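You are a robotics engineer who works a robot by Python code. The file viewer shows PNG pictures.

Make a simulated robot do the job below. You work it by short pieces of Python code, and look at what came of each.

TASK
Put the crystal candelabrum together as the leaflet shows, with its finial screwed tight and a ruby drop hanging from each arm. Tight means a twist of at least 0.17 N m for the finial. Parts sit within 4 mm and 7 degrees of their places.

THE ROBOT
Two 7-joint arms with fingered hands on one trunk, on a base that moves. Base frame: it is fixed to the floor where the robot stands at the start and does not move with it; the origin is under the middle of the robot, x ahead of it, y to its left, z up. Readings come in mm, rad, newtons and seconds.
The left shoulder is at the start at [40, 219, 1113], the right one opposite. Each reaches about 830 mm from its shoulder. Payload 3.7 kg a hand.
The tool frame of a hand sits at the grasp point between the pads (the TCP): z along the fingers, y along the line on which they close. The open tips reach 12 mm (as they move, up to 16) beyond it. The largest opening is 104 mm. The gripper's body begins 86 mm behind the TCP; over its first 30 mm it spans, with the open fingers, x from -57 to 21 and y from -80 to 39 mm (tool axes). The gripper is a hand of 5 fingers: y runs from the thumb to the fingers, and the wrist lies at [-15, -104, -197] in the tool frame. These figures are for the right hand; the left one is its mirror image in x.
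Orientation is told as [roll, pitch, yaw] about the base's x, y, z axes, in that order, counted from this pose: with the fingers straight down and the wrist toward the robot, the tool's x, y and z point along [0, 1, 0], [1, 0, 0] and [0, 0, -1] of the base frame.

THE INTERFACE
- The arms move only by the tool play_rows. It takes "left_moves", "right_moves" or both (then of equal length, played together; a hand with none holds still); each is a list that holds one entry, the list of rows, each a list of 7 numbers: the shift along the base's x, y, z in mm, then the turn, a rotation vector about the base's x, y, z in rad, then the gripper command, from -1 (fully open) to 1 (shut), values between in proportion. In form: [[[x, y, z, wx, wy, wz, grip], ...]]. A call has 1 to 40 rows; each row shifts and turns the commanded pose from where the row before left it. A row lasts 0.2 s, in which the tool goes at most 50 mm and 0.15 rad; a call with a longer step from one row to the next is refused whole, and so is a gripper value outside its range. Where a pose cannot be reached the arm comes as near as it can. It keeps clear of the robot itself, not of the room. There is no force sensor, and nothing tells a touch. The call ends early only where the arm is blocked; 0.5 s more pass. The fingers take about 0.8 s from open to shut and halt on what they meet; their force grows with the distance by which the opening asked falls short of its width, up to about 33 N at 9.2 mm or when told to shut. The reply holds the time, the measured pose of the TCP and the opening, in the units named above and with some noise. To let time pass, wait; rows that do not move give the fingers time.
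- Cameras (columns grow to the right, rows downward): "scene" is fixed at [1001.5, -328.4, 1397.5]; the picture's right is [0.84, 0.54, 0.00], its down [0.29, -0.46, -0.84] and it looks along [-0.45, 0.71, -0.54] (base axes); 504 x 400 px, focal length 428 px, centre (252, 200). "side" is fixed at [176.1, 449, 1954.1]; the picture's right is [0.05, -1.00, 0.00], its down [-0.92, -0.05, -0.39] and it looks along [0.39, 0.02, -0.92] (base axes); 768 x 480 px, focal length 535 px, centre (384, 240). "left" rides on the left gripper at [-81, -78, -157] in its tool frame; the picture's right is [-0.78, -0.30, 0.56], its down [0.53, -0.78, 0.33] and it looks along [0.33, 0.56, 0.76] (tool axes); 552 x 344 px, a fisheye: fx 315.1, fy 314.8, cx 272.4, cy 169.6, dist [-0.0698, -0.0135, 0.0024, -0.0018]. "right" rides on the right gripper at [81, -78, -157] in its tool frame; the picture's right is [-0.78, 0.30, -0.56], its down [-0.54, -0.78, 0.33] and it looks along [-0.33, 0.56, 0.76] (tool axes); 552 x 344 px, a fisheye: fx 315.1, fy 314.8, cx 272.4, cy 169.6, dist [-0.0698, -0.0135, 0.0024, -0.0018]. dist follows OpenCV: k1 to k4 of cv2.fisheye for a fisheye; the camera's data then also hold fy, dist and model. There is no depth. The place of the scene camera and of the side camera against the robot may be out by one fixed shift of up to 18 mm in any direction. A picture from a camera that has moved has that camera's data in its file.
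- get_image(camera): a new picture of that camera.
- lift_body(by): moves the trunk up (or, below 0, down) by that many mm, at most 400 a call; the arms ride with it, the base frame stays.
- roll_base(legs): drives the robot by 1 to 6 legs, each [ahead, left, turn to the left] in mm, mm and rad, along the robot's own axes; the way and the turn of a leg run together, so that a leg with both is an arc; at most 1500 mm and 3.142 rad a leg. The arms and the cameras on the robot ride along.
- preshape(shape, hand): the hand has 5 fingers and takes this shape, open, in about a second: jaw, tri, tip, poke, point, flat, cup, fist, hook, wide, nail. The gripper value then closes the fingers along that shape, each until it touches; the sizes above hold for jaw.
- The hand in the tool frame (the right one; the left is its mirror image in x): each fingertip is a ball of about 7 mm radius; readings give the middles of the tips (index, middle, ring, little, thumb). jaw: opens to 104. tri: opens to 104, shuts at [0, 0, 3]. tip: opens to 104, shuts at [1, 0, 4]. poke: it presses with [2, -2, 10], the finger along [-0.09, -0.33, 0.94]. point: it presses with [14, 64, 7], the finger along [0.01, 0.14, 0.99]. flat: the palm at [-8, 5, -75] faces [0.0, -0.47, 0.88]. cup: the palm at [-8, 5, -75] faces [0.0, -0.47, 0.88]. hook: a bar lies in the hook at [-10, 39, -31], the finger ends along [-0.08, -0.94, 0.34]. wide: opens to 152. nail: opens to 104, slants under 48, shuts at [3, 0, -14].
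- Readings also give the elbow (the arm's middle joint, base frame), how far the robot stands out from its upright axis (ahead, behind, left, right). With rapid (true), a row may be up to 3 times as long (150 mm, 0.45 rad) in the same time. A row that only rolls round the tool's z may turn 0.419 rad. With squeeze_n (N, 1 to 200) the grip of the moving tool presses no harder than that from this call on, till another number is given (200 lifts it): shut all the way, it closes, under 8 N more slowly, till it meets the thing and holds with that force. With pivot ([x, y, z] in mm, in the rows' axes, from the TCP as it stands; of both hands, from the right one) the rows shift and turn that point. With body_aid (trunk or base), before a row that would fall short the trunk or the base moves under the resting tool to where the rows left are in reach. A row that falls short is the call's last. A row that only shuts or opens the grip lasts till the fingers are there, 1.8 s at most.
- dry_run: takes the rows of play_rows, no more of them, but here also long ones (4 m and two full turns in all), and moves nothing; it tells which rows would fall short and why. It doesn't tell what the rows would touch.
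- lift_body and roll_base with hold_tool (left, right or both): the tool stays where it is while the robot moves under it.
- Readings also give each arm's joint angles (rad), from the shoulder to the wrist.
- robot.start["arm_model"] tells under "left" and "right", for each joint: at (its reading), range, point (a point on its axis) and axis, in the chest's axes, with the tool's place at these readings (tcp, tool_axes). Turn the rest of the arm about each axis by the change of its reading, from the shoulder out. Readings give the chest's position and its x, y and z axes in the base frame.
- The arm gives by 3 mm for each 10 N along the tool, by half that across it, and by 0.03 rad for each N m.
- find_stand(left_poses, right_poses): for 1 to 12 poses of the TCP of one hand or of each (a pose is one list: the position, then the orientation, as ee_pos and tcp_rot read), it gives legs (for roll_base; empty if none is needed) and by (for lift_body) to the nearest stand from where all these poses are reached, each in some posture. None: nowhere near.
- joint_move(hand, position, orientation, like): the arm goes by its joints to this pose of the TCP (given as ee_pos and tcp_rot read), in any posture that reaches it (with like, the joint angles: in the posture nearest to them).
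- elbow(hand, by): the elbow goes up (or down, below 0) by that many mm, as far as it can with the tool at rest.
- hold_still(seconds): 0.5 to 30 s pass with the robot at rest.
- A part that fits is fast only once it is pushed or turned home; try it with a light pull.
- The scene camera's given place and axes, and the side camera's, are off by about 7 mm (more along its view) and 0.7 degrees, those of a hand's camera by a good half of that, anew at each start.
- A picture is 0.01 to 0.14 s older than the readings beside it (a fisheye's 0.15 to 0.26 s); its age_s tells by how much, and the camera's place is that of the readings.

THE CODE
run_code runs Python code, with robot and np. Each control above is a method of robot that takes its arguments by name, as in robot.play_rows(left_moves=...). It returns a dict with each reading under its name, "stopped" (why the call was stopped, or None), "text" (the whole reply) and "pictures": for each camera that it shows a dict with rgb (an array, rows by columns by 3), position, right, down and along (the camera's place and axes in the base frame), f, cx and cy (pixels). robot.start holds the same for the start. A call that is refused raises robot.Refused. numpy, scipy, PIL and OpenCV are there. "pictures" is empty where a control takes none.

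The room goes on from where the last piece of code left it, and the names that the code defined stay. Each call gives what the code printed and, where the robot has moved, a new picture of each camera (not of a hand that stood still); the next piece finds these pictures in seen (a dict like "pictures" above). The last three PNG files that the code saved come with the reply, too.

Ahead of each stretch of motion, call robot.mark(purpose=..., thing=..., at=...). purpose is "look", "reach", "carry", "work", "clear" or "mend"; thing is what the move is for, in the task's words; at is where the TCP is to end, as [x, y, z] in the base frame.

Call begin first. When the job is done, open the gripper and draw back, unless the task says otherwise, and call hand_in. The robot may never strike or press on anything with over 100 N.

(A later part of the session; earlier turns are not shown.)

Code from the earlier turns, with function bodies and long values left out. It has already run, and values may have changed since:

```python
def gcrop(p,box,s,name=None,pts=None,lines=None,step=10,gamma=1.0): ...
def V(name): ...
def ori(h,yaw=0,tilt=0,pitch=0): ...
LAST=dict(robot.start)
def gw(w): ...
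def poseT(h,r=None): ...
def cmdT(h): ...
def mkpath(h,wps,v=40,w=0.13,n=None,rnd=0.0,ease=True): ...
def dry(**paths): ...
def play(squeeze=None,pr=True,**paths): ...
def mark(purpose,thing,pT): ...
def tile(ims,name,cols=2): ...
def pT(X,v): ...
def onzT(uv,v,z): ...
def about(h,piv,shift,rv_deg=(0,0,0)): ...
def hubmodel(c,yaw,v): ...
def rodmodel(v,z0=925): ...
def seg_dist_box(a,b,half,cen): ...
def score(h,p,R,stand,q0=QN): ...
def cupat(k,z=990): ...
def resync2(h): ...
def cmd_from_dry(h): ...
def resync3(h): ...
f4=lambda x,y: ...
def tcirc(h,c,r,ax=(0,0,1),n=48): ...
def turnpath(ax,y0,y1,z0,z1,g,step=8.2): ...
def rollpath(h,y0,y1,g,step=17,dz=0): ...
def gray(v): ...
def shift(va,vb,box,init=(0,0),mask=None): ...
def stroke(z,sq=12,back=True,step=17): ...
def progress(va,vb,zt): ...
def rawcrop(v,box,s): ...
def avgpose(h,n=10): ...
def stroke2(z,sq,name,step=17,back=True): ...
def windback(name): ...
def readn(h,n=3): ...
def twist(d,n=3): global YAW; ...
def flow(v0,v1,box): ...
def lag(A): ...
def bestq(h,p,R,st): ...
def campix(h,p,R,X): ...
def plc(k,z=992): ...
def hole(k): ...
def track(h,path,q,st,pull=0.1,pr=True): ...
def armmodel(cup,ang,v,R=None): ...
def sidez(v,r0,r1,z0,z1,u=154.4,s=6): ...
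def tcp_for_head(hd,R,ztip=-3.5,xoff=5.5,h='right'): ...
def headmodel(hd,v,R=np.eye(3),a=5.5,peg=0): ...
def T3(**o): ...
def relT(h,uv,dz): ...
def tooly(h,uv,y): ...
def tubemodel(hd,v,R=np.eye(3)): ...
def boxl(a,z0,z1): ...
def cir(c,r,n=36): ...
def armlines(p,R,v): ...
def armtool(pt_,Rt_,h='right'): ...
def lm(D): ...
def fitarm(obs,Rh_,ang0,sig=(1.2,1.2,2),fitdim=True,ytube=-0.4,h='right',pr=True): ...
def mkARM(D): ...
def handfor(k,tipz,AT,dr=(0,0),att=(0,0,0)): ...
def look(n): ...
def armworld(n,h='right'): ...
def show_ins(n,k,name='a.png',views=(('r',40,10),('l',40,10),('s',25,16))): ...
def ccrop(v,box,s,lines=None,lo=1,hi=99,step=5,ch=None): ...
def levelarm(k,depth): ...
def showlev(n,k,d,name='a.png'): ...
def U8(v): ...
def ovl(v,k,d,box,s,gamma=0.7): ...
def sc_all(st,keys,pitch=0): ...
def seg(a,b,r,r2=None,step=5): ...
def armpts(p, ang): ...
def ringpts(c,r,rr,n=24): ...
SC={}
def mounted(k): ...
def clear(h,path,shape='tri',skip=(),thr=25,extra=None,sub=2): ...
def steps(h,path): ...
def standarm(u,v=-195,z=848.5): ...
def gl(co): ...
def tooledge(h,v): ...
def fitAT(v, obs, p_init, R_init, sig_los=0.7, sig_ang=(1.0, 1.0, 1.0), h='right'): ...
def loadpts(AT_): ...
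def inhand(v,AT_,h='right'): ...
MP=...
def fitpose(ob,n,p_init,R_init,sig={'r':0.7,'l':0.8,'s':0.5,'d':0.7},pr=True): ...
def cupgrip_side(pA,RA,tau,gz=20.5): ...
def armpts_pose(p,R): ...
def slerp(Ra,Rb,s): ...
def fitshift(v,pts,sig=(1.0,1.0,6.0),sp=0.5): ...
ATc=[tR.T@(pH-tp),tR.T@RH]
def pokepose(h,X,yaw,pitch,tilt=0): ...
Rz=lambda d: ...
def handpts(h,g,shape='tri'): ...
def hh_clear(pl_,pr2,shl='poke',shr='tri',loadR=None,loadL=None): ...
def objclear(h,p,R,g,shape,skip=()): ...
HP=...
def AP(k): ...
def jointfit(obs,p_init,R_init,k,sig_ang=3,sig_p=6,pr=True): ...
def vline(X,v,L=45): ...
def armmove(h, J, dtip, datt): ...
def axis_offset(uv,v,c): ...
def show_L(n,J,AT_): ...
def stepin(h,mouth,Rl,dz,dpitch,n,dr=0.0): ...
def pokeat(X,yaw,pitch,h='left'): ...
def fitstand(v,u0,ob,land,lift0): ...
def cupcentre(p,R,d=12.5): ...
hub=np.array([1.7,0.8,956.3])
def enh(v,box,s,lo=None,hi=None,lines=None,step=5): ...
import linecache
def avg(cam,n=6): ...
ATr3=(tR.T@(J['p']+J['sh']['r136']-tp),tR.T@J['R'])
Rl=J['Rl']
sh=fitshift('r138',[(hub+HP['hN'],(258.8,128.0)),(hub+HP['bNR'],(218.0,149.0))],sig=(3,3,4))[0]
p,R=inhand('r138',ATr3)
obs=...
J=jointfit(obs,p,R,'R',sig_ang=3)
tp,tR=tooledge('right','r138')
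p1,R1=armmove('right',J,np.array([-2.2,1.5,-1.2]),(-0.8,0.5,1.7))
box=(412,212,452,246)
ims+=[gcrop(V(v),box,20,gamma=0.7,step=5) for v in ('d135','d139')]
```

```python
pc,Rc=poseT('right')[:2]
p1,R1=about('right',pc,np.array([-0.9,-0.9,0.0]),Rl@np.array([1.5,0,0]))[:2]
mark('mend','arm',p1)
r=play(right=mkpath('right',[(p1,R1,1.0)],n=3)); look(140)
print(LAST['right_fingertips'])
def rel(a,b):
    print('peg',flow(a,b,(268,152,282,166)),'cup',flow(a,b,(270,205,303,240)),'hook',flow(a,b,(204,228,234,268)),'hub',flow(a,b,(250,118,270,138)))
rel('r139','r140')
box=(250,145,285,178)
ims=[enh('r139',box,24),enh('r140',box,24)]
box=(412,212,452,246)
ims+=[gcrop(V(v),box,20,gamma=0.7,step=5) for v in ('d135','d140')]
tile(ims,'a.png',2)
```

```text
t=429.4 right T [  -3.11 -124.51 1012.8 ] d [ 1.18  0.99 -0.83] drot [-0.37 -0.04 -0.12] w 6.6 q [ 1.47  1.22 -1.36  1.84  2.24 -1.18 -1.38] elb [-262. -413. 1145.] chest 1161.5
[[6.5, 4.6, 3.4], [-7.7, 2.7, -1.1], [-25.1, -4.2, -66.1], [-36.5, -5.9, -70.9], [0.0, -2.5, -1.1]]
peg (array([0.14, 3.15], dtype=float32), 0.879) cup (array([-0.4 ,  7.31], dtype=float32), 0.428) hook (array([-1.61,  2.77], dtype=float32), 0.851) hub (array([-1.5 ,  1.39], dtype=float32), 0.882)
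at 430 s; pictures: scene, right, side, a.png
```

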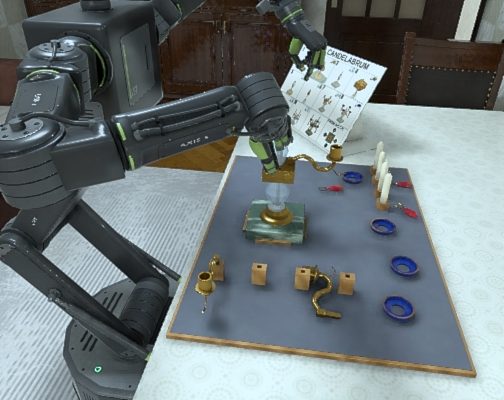

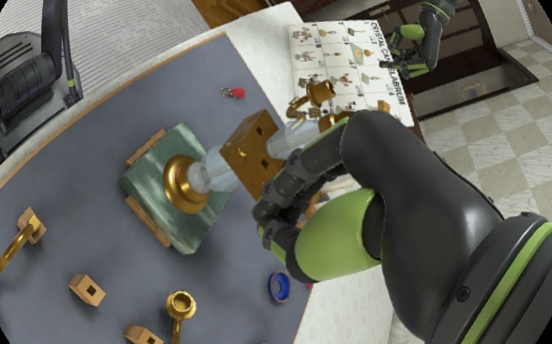

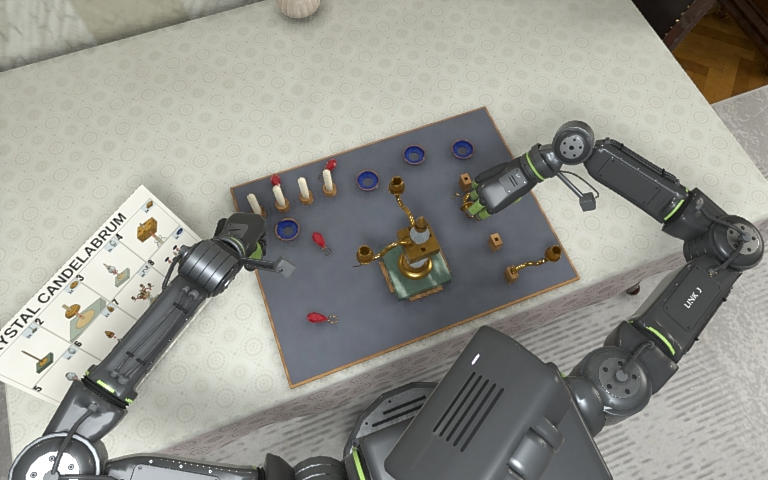

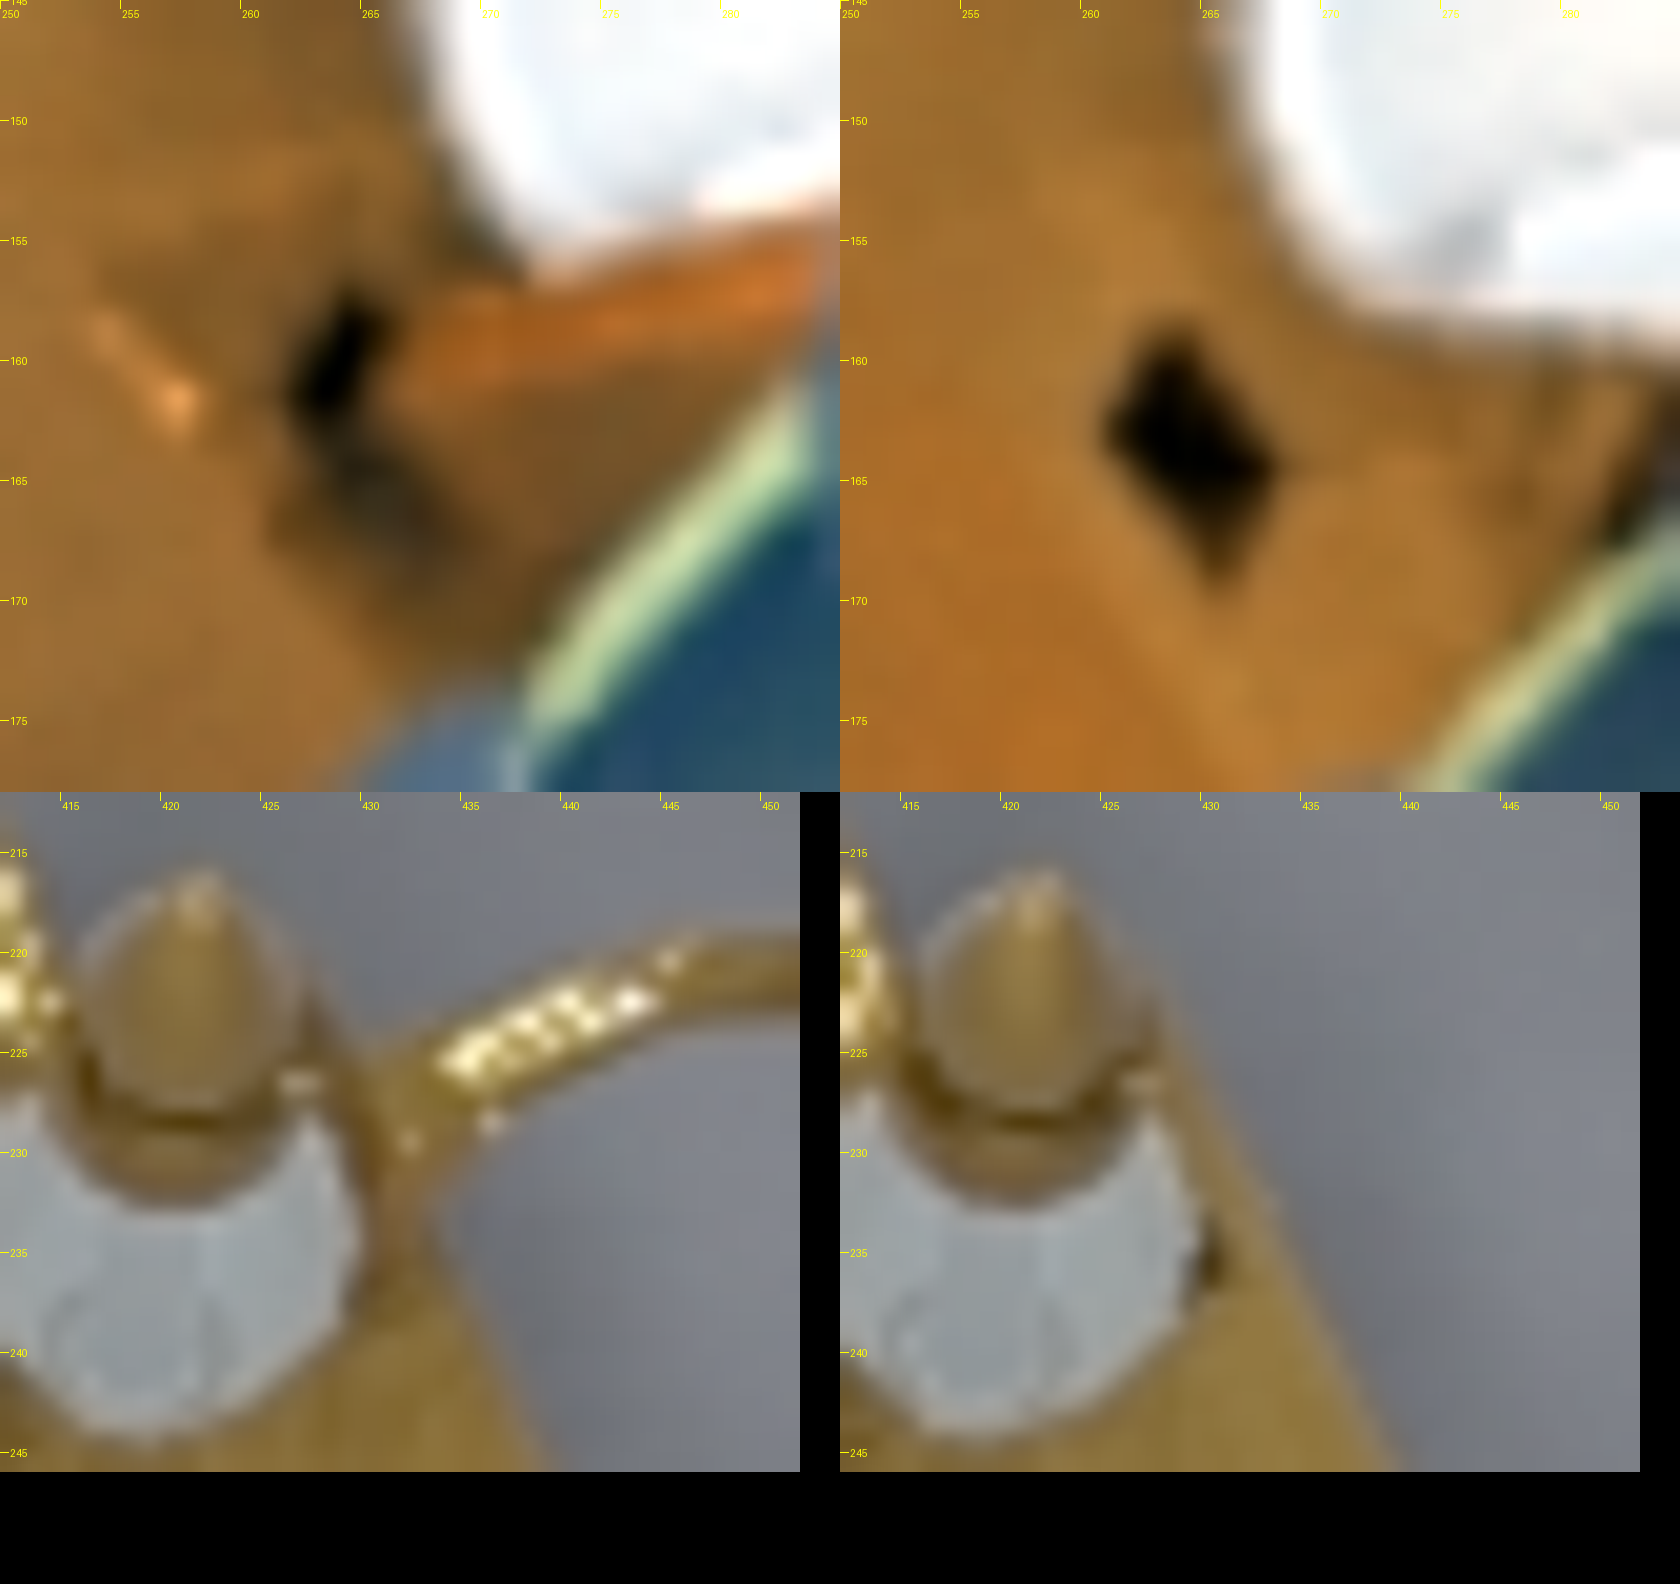

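```python
look(141)
ims=[gcrop(V('s141'),(280,250,370,335),10,gamma=0.8),gcrop(V('r141'),(110,265,230,344),8,gamma=0.8)]
tile(ims,'a.png',2)
gcrop(V('d141'),(430,150,530,250),9,'b.png',gamma=0.8)
ks=sorted([int(k[4:]) for k in linecache.cache if k.startswith('code') and k[4:].isdigit()])
print(ks[-1],len(ks))
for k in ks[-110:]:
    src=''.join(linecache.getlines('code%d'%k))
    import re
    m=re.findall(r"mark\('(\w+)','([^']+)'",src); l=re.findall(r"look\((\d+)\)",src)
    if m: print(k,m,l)
```

```text
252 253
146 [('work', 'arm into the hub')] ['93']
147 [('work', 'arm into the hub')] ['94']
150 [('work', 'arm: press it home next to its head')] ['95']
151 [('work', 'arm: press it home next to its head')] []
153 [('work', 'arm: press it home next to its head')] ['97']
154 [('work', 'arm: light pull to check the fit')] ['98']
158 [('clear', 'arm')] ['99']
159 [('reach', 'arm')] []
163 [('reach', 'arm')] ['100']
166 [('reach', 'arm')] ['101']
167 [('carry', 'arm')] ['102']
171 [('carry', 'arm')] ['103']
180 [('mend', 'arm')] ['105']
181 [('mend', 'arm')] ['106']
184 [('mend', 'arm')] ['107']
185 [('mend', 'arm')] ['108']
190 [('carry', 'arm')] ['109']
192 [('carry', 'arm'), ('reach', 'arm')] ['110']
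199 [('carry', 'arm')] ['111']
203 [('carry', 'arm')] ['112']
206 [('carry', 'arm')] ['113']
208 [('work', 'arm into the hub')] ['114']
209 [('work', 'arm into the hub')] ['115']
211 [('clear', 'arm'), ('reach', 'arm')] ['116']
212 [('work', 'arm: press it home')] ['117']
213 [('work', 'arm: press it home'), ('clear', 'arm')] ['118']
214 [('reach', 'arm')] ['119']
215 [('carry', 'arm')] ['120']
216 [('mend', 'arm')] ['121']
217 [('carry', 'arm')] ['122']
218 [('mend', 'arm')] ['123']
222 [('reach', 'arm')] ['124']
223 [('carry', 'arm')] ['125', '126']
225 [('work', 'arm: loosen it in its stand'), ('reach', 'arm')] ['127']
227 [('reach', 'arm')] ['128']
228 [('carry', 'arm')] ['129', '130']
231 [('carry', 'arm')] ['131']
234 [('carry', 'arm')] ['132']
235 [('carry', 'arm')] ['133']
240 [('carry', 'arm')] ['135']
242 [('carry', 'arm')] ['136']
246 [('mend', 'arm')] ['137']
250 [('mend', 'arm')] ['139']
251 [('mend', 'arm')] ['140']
at 430 s; pictures: a.png, b.png
```

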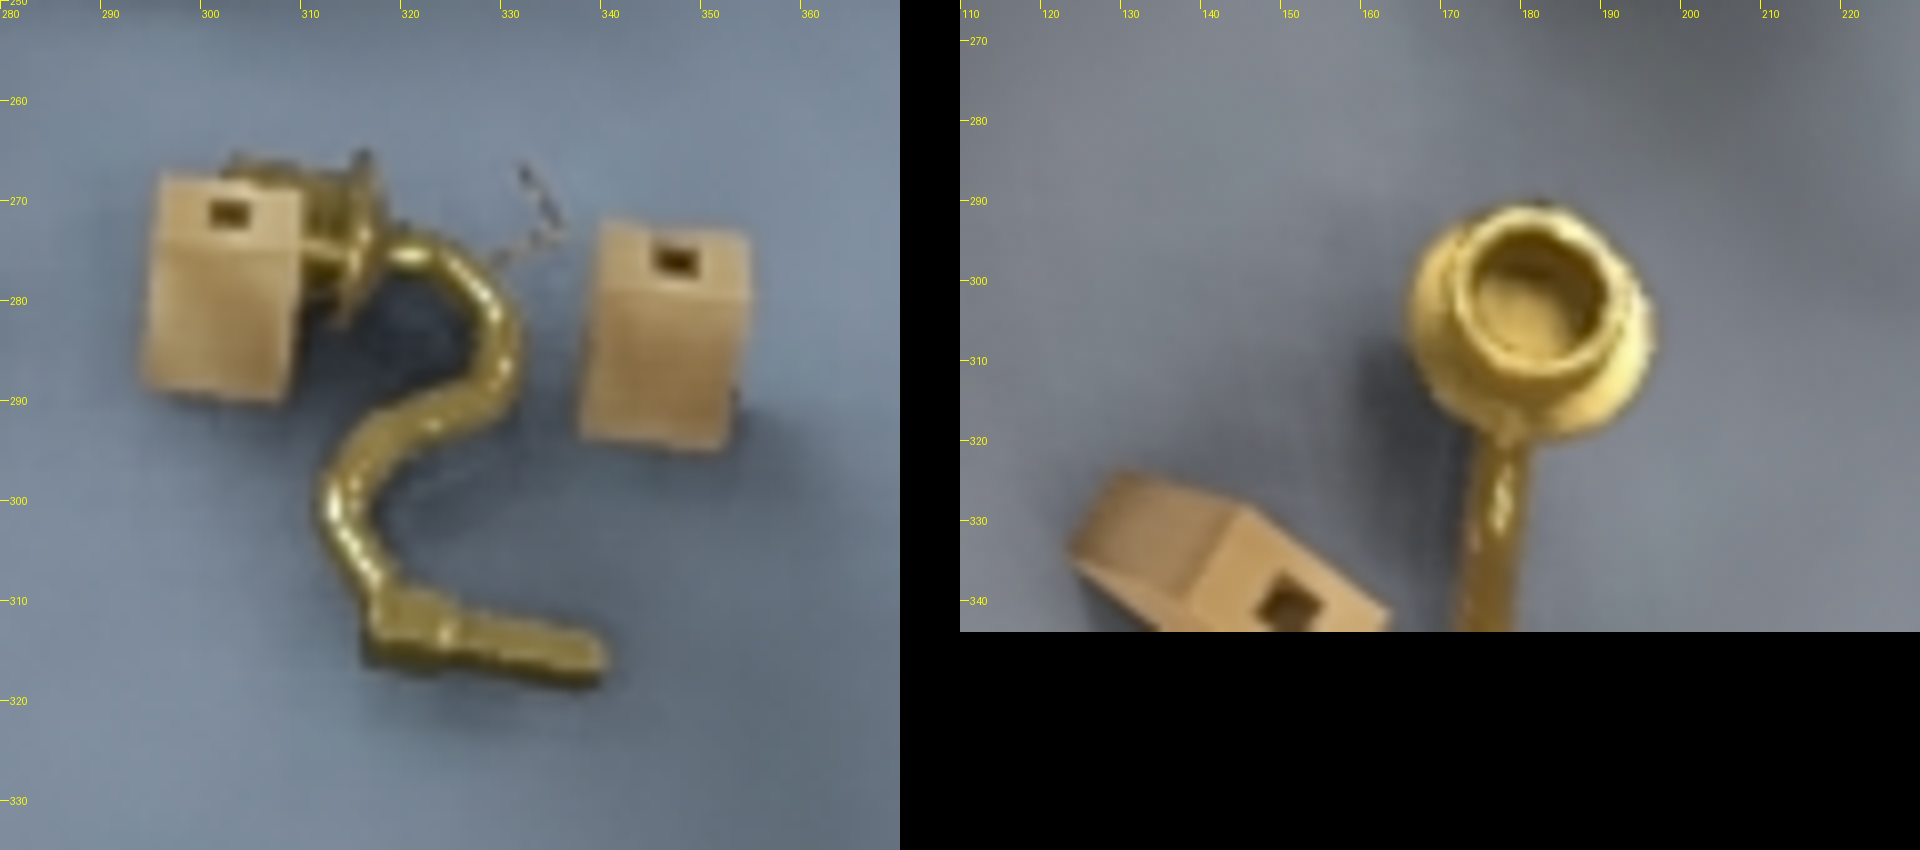

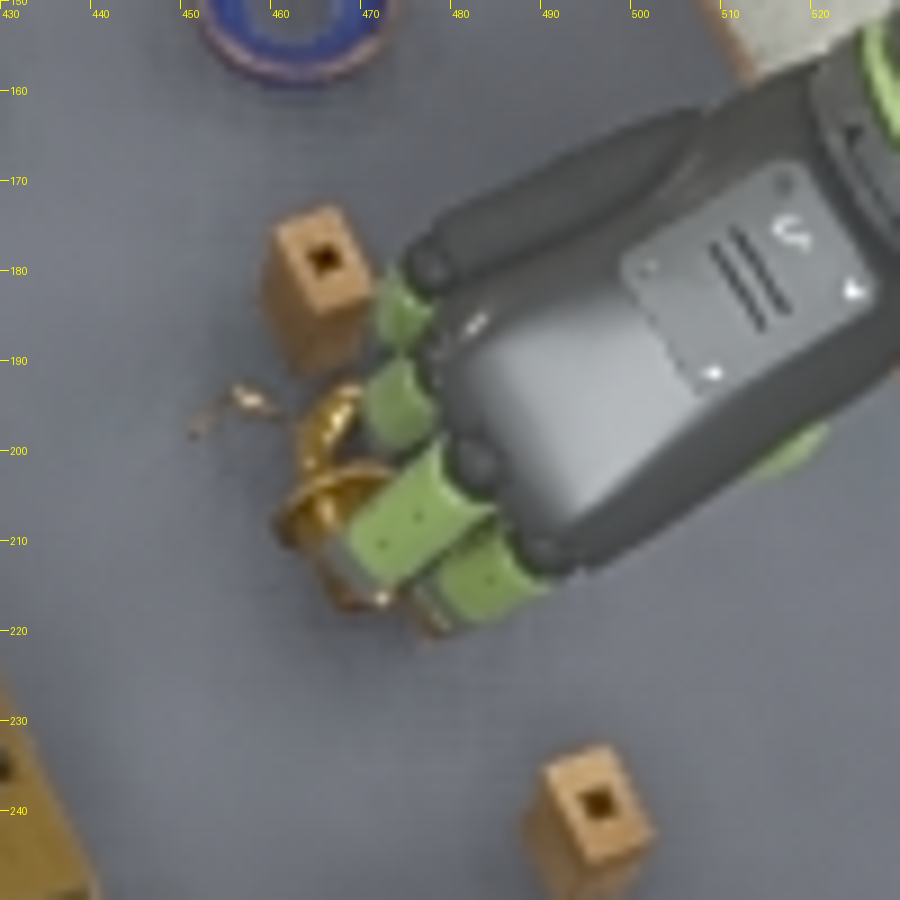

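```python
ob={'cup':{'r':(181.5,301.0),'s':(302.5,272)},'fl':{'s':(315,273.7),'r':(181.3,305.5)},'ht':{'s':(332.3,266.6),'d':(451.5,198)},'hb':{'s':(336.2,273.6),'d':(457,193.8)},'tip':{'s':(340,316)},'head':{'s':(317,312.7)}}
Rg=np.c_[[0,0,-1.],[0,-1,0],[-1,0,0]]
pY,RY=fitpose(ob,141,np.array([85,-245,797.]),Rg)
print(pY,'\n',RY,'cup',pY+RY@MP['cup'],'fl',pY+RY@MP['fl'])
for k in ('stand2','stand3','stand4'): print(k,SC[k].min(0),SC[k].max(0))
for nm,q in (('s3 top',[(296.3,267.7),(310.5,269),(309.8,275.3),(295,274.3),(303,271.4)]),('s4 top',[(340.3,272),(354.8,273.3),(355.3,280),(339.8,278.7),(347.6,276)])):
    print(nm,[np.round(onzT(u_,'s141',833),1) for u_ in q])
print([np.round(onzT(u_,'r141',833),1) for u_ in [(145.5,328),(164,341.5),(151.5,340.5)]])
ims=[gcrop(V('s141'),(280,250,370,335),10,gamma=0.8,lines=armlines(pY,RY,'s141')),gcrop(V('r141'),(110,265,230,344),8,gamma=0.8,lines=armlines(pY,RY,'r141'))]
tile(ims,'a.png',2)
```

```text
res [-47.3  23.2   0.7  -0.5   1.4   0.2 -26.5  33.8   0.   -0.6  -6.6   3.8   1.8  -1.5  -8.4   2.8  -2.6   0.   -0.2  -0.5]
[ 102.85 -256.8   786.69] 
 [[-0.07 -0.01 -1.  ]
 [ 0.11 -0.99 -0.  ]
 [-0.99 -0.11  0.07]] cup [  71.94 -163.96  799.63] fl [  97.97 -163.89  797.77]
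stand2 [ -20.6 -203.   795.     4. ] [  -4.6 -187.   828.     4. ]
stand3 [  62 -203  795    4] [  78 -187  828    4]
stand4 [ 145 -203  795    4] [ 161 -187  828    4]
s3 top [array([  58. , -191.6,  833. ]), array([  85.4, -191.1,  833. ]), array([  84.5, -209.1,  833. ]), array([  56.6, -210.6,  833. ]), array([  71.3, -200.1,  833. ])]
s4 top [array([ 142.1, -190.9,  833. ]), array([ 169.5, -190.3,  833. ]), array([ 169.3, -208.9,  833. ]), array([ 140.6, -209.8,  833. ]), array([ 155.5, -200. ,  833. ])]
[array([  58.3, -185.1,  833. ]), array([  86.1, -184.5,  833. ]), array([  72.1, -192.9,  833. ])]
at 430 s; pictures: a.png
```

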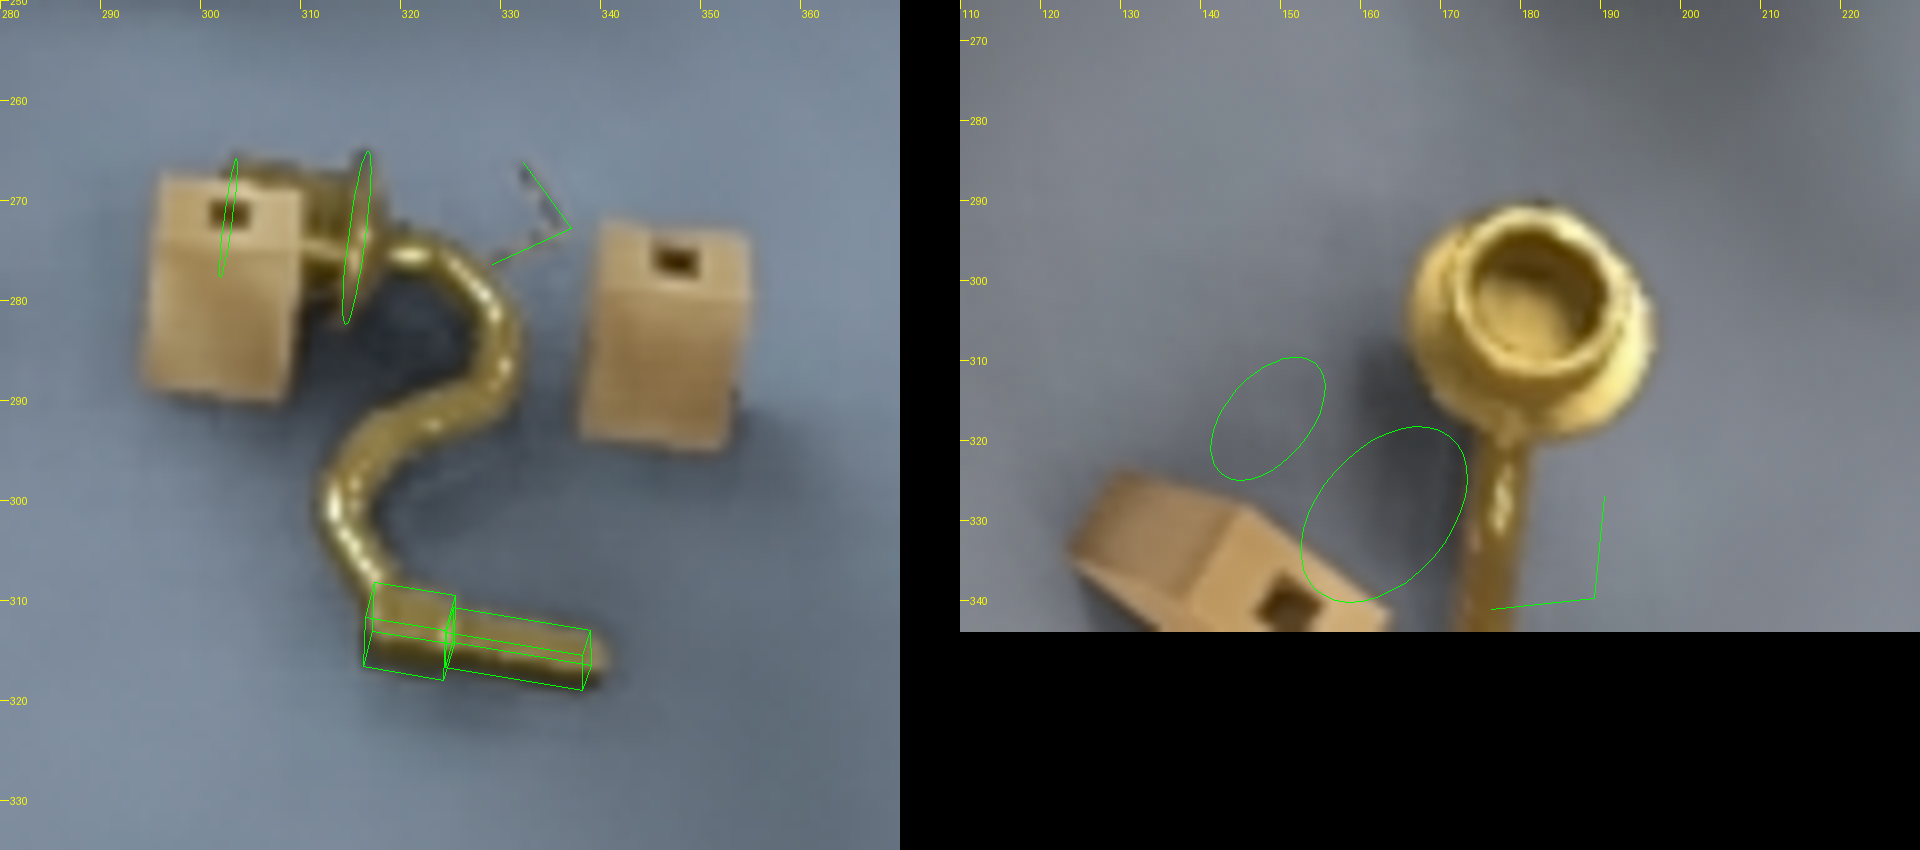

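```python
r=robot.hold_still(seconds=0.5); LAST.update(r)
look(142)
ims=[gcrop(V('s142'),(280,250,370,335),10,gamma=0.8),gcrop(V('r142'),(110,265,230,344),8,gamma=0.8)]
tile(ims,'a.png',2)
gcrop(V('d142'),(430,150,530,250),9,'b.png',gamma=0.8)
```

```text
at 430 s; pictures: scene, right, side, a.png, b.png
```

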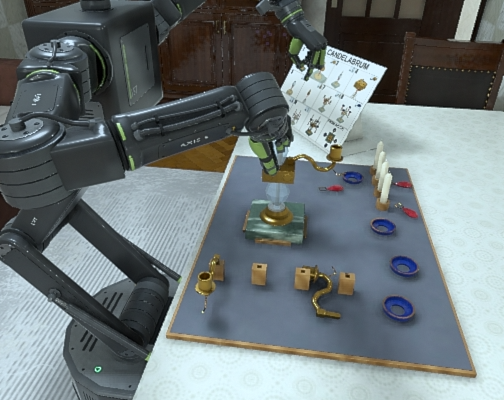

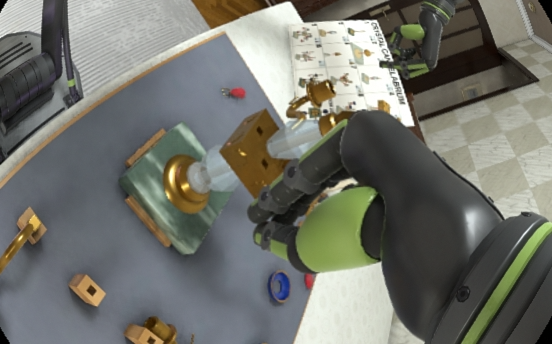

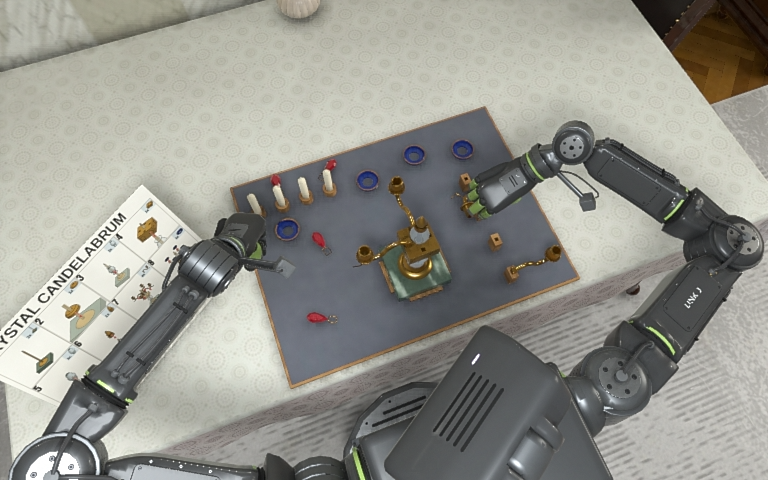

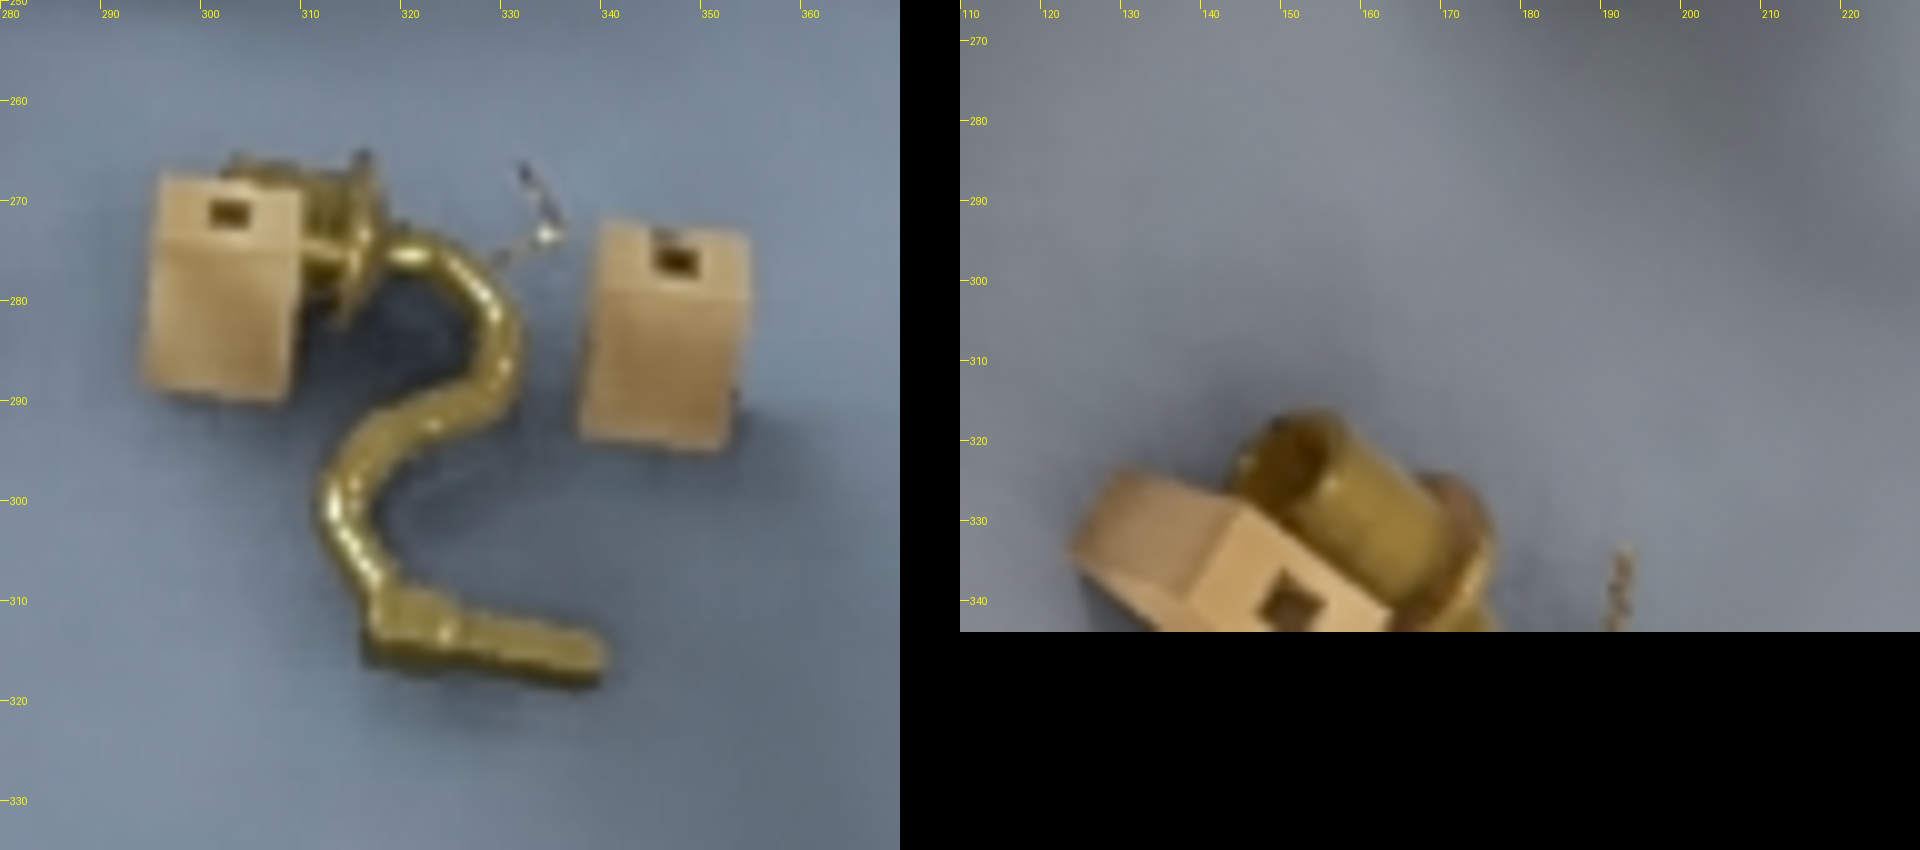

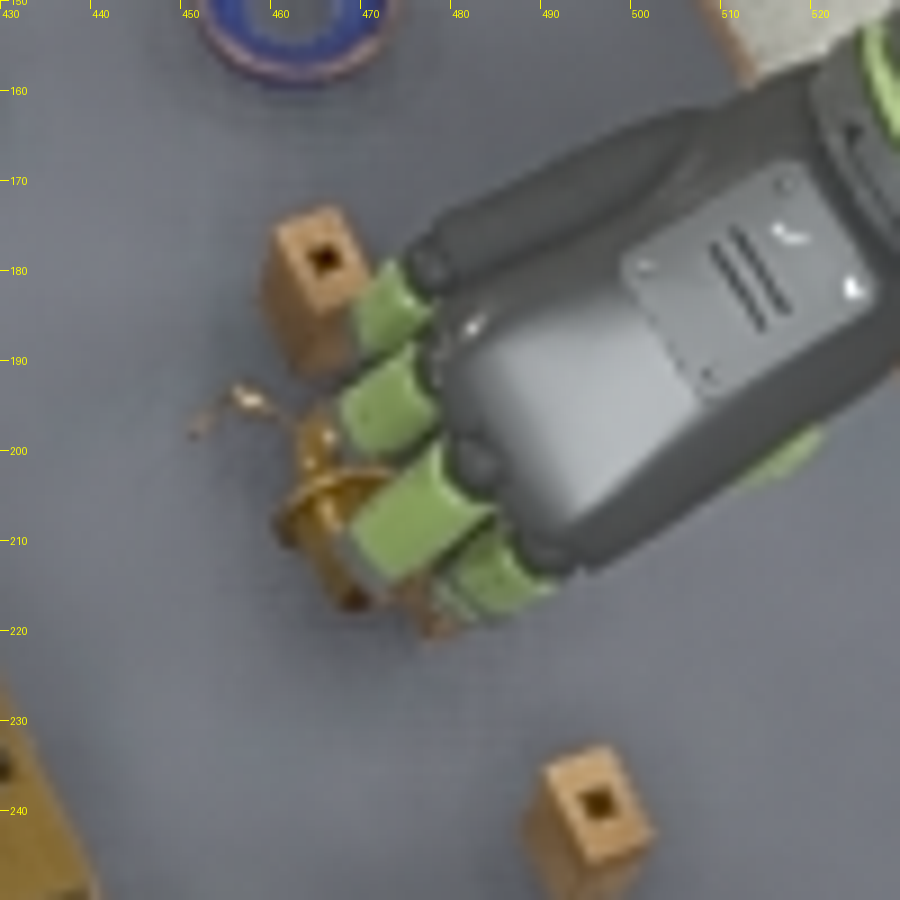

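```python
print(LAST['right_fingertips'])
ob={'cup':{'r':(150.3,324),'s':(302.5,272)},'fl':{'s':(315,273.7),'r':(166,335)},'ht':{'s':(332.3,266.6),'d':(451.5,198),'r':(193,333.5)},'hb':{'s':(336.2,273.6),'d':(457,193.8)},'tip':{'s':(340,316)},'head':{'s':(317,312.7)}}
pY,RY=fitpose(ob,142,np.array([85,-245,797.]),Rg)
print(pY,'\n',RY,'cup',pY+RY@MP['cup'],'fl',pY+RY@MP['fl'])
ims=[gcrop(V('s142'),(280,250,370,335),10,gamma=0.8,lines=armlines(pY,RY,'s142')),gcrop(V('r142'),(110,265,230,344),8,gamma=0.8,lines=armlines(pY,RY,'r142'))]
tile(ims,'a.png',2)
print(T3(s142=(303,271.4),r142=(151.5,340.5)))
```

```text
[[8.6, 2.2, 3.7], [-6.0, 2.9, 3.5], [-24.9, -7.0, -57.3], [-36.0, -7.7, -62.9], [-0.4, -2.3, 2.0]]
res [-3.2  0.3  0.2 -0.9  1.3 -0.  -4.6  1.4  0.2 -0.5 -0.7  0.2 -3.  -0.5  2.2 -1.3 -2.5 -0.8 -1.5  0.4  0.3 -0.5]
[ 102.47 -266.75  797.43] 
 [[-0.08 -0.   -1.  ]
 [ 0.1  -1.   -0.01]
 [-0.99 -0.1   0.08]] cup [  71.24 -173.83  809.02] fl [  97.25 -173.67  806.82]
(array([  72.8, -193. ,  828.3]), [[0.8, -0.6], [-1.7, -0.3]])
at 430 s; pictures: a.png
```

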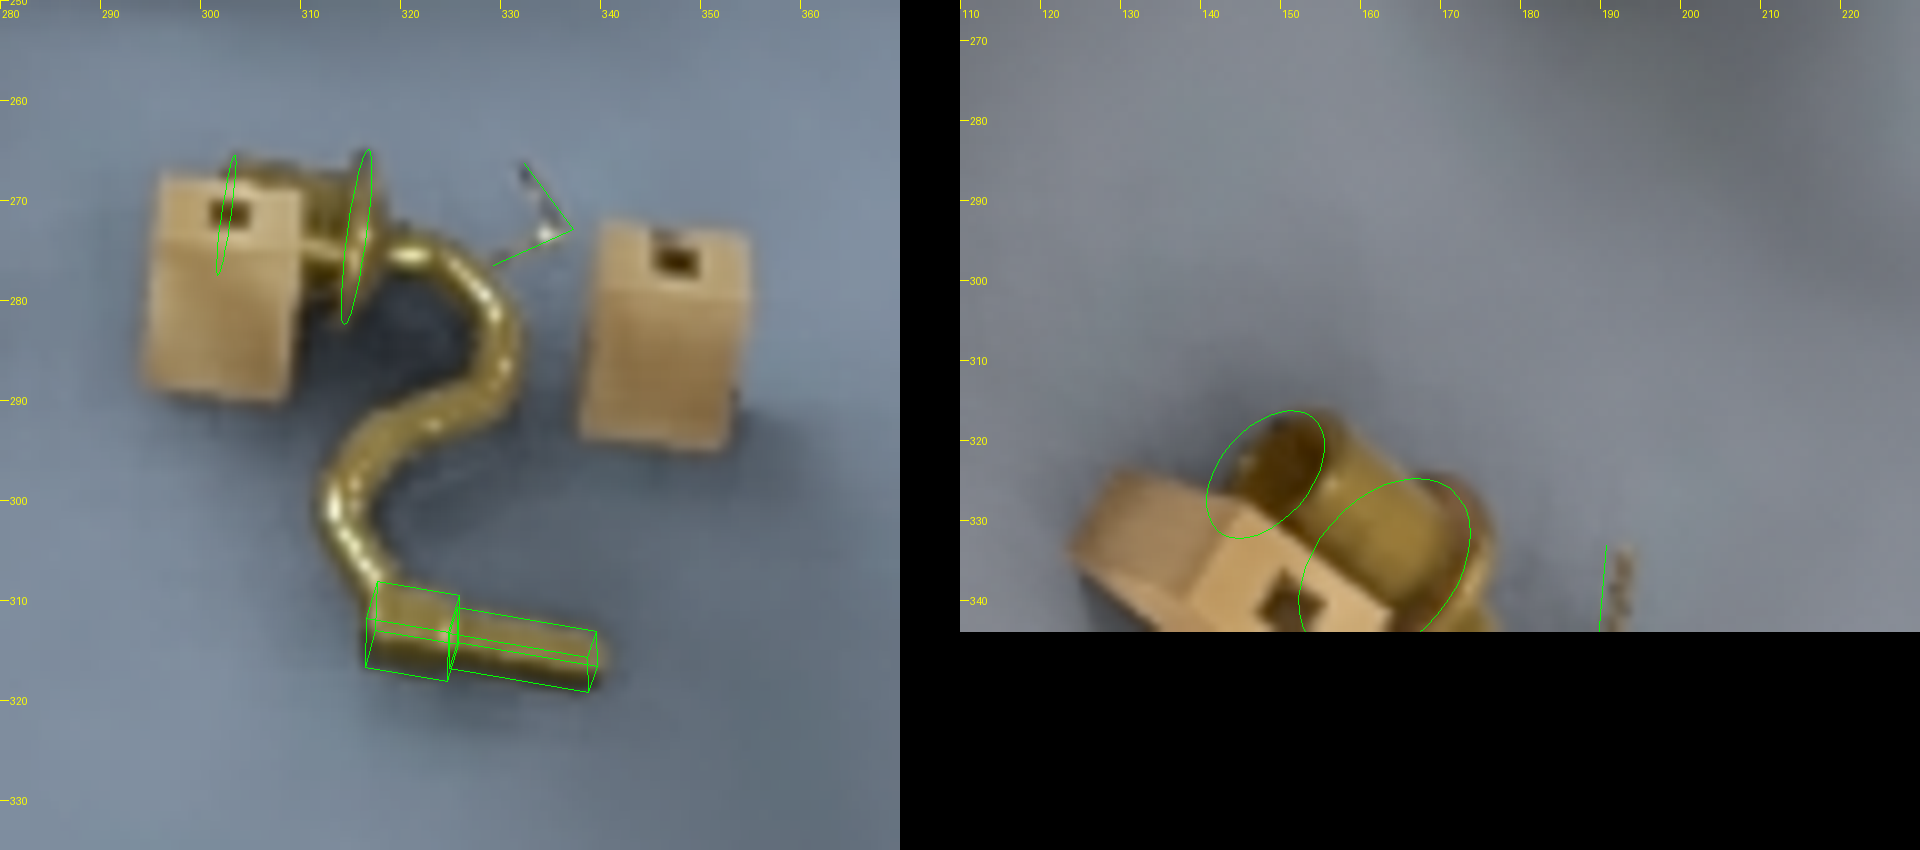

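```python
pRh,RRh=handfor('R',0,ATc,att=(4,0,0)); print(np.round(pRh,1),'\n',np.round(RRh,2))
for st in [(-425,100,1160,0),(-425,200,1160,0),(-425,300,1160,0),(-500,200,1160,0),(-500,300,1160,0),(-500,100,1160,0),(-550,200,1160,0),(-500,200,1240,0),(-425,300,1240,0),(-450,300,1200,-25),(-480,380,1200,-35)]:
    s=score('right',pRh,RRh,st); print(st,round(float(s[0]),2),np.round(s[1],2))
print(robot.start['arm_model']['right'].keys() if isinstance(robot.start['arm_model']['right'],dict) else '')
am=robot.start['arm_model']['right']
print([j['range'] for j in (am['joints'] if 'joints' in am else am)] )
```

```text
[   4.  -115.4 1012.2] 
 [[ 0.86  0.27  0.43]
 [ 0.24 -0.96  0.13]
 [ 0.45 -0.01 -0.89]]
(-425, 100, 1160, 0) -0.1 [ 0.48 -0.38 -0.14  2.36 -1.04 -1.99  0.8 ]
(-425, 200, 1160, 0) 0.04 [ 1.35  1.16 -1.19  2.38  0.87 -1.97  2.42]
(-425, 300, 1160, 0) 0.17 [ 0.42  1.26 -0.15  2.28  0.74 -1.84  1.97]
(-500, 200, 1160, 0) 0.05 [ 1.2   0.98 -1.01  2.09  0.7  -1.95  2.21]
(-500, 300, 1160, 0) 0.07 [ 0.65  0.87 -0.2   2.01  0.41 -1.94  1.64]
(-500, 100, 1160, 0) 0.02 [ 0.65 -0.31 -0.06  2.06 -0.9  -1.98  0.94]
(-550, 200, 1160, 0) 0.06 [ 1.09  0.81 -0.82  1.89  0.52 -1.95  2.01]
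(-500, 200, 1240, 0) 0.03 [ 0.46  0.36 -0.17  2.09 -0.17 -1.97  1.45]
(-425, 300, 1240, 0) 0.18 [ 0.11  0.85  0.09  2.27  0.32 -1.83  1.68]
(-450, 300, 1200, -25) 0.19 [ 0.81  0.36 -0.5   1.82  0.16 -1.82  1.46]
(-480, 380, 1200, -35) 0.5 [ 1.04  0.22 -0.61  1.34  0.26 -1.5   1.34]
dict_keys(['at', 'range', 'point', 'axis', 'slides', 'tcp', 'tool_axes'])
Traceback (most recent call last):
  File "code258", line 6, in <module>
    print([j['range'] for j in (am['joints'] if 'joints' in am else am)] )
           ~^^^^^^^^^
TypeError: string indices must be integers, not 'str'
at 430 s; pictures: none, as the robot has not moved
```

```python
A=np.r_[armpts(np.zeros(3),-90),seg((0,0,-15),(0,0,-36),4.5)]
def lying(p,R): return np.c_[A[:,:3]@R.T+p,A[:,3]]
SC['lying']=lying(pY,RY)
for nm,q in (('stem',(321,275)),('U1',(326.5,277.5)),('U2',(330,284)),('U3',(327.5,290)),('S mid',(321,293)),('S arc',(313.8,300.5))):
    print(nm,np.round(onzT(q,'s142',{'stem':806,'U1':805,'U2':803.5,'U3':802.5,'S mid':802,'S arc':801}[nm]),1))
print(np.round(SC['lying'][:22],0))
print(np.round(onzT((321.5,283.5),'s142',804),1))
print([np.round(onzT(u_,'s142',789.5),1) for u_ in [(294,288.7),(308.7,290.2),(338,293.7),(352.5,295)]])
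```

```text
stem [ 107.9 -175.   806. ]
U1 [ 118.9 -179.5  805. ]
U2 [ 125.7 -195.3  803.5]
U3 [ 120.9 -211.5  802.5]
S mid [ 108.7 -220.9  802. ]
S arc [  95.6 -241.5  801. ]
[[ 107. -267.  797.    6.]
 [ 114. -267.  796.    6.]
 [ 107. -262.  797.    4.]
 [ 105. -257.  798.    4.]
 [ 102. -253.  799.    4.]
 [ 102. -253.  799.    4.]
 [ 102. -248.  799.    4.]
 [ 101. -243.  800.    4.]
 [ 101. -243.  800.    4.]
 [ 103. -237.  800.    4.]
 [ 105. -232.  801.    4.]
 [ 105. -232.  801.    4.]
 [ 109. -229.  801.    4.]
 [ 113. -225.  801.    4.]
 [ 116. -222.  801.    4.]
 [ 116. -222.  801.    4.]
 [ 121. -218.  801.    4.]
 [ 125. -215.  801.    4.]
 [ 129. -211.  800.    4.]
 [ 129. -211.  800.    4.]
 [ 131. -204.  801.    4.]
 [ 133. -197.  801.    4.]]
[ 109.3 -197.   804. ]
[array([  57.1, -204.4,  789.5]), array([  85.9, -204.1,  789.5]), array([ 142.5, -205. ,  789.5]), array([ 170.3, -204.2,  789.5])]
at 430 s; pictures: none, as the robot has not moved
```

```python
Ru=ori('right',90,-3,12); gU=gw(46); th=np.array([0,-30,2.])
pU=np.array([109.3,-197,802.])-Ru@th
preU=pU+np.array([0,0,42.])
p0_,Rn=cmdT('right')
pb=mkpath('right',[(np.array([35,-150,975.]),slerp(Rn,Ru,0.35),gw(40)),(np.array([100,-168,895.]),slerp(Rn,Ru,0.9),gU),(preU,Ru,gU)],v=32,rnd=0.9)
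print(np.round(pU,1),steps('right',pb)); clear('right',pb,thr=35); clear('right',pb+[(pU,Ru,gU)],thr=20); print(dry(right=pb+[(pU,Ru,gU),(pU+[0,45,0],Ru,gU)]).split('\n')[0])
mark('mend','arm',preU)
play(right=pb+[pb[-1]]); look(143); print(LAST['right_fingertips'])
tp,tR=tooledge('right','r143'); tc=tp+tR@np.array(LAST['right_fingertips'][4]); print('thumb',np.round(tc,1))
ims=[gcrop(V('r143'),(150,170,330,330),5,gamma=0.8,lines=armlines(pY,RY,'r143'),pts=[pT(tc,'r143'),pT([109.3,-197,804],'r143')]),gcrop(V('s143'),(270,220,380,335),8,gamma=0.8,lines=armlines(pY,RY,'s143'),pts=[pT(tc,'s143'),pT([109.3,-197,804],'s143')])]
tile(ims,'a.png',2)
```

```text
[ 109.2 -168.1  810.2] (29.7, 0.054)
right 9 rows; close: {'stand3': (24.2, 'thumb', 9), 'stand4': (28.2, 'thumb', 9), 'lying': (21.1, 'thumb', 9)}
right 10 rows; close: {'mat': (5.5, 'thumb', 10), 'stand3': (16.1, 'thumb', 10), 'lying': (4.5, 'thumb', 10)}
every row is in reach
t=432.2 right T [ 108.13 -166.2   851.5 ] d [-1.07  1.87 -0.69] drot [0.03 0.02 0.28] w 44.4 q [ 1.25  0.83 -1.46  1.01  2.34 -1.25 -1.66] elb [-172. -345. 1082.] chest 1159.6
[[9.1, 28.4, 3.8], [-7.9, 30.6, 4.2], [-25.3, -6.8, -55.1], [-36.4, -7.8, -61.9], [0.5, -30.6, 2.7]]
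thumb [ 108.6 -196.   841.4]
at 432 s; pictures: scene, right, side, a.png
```

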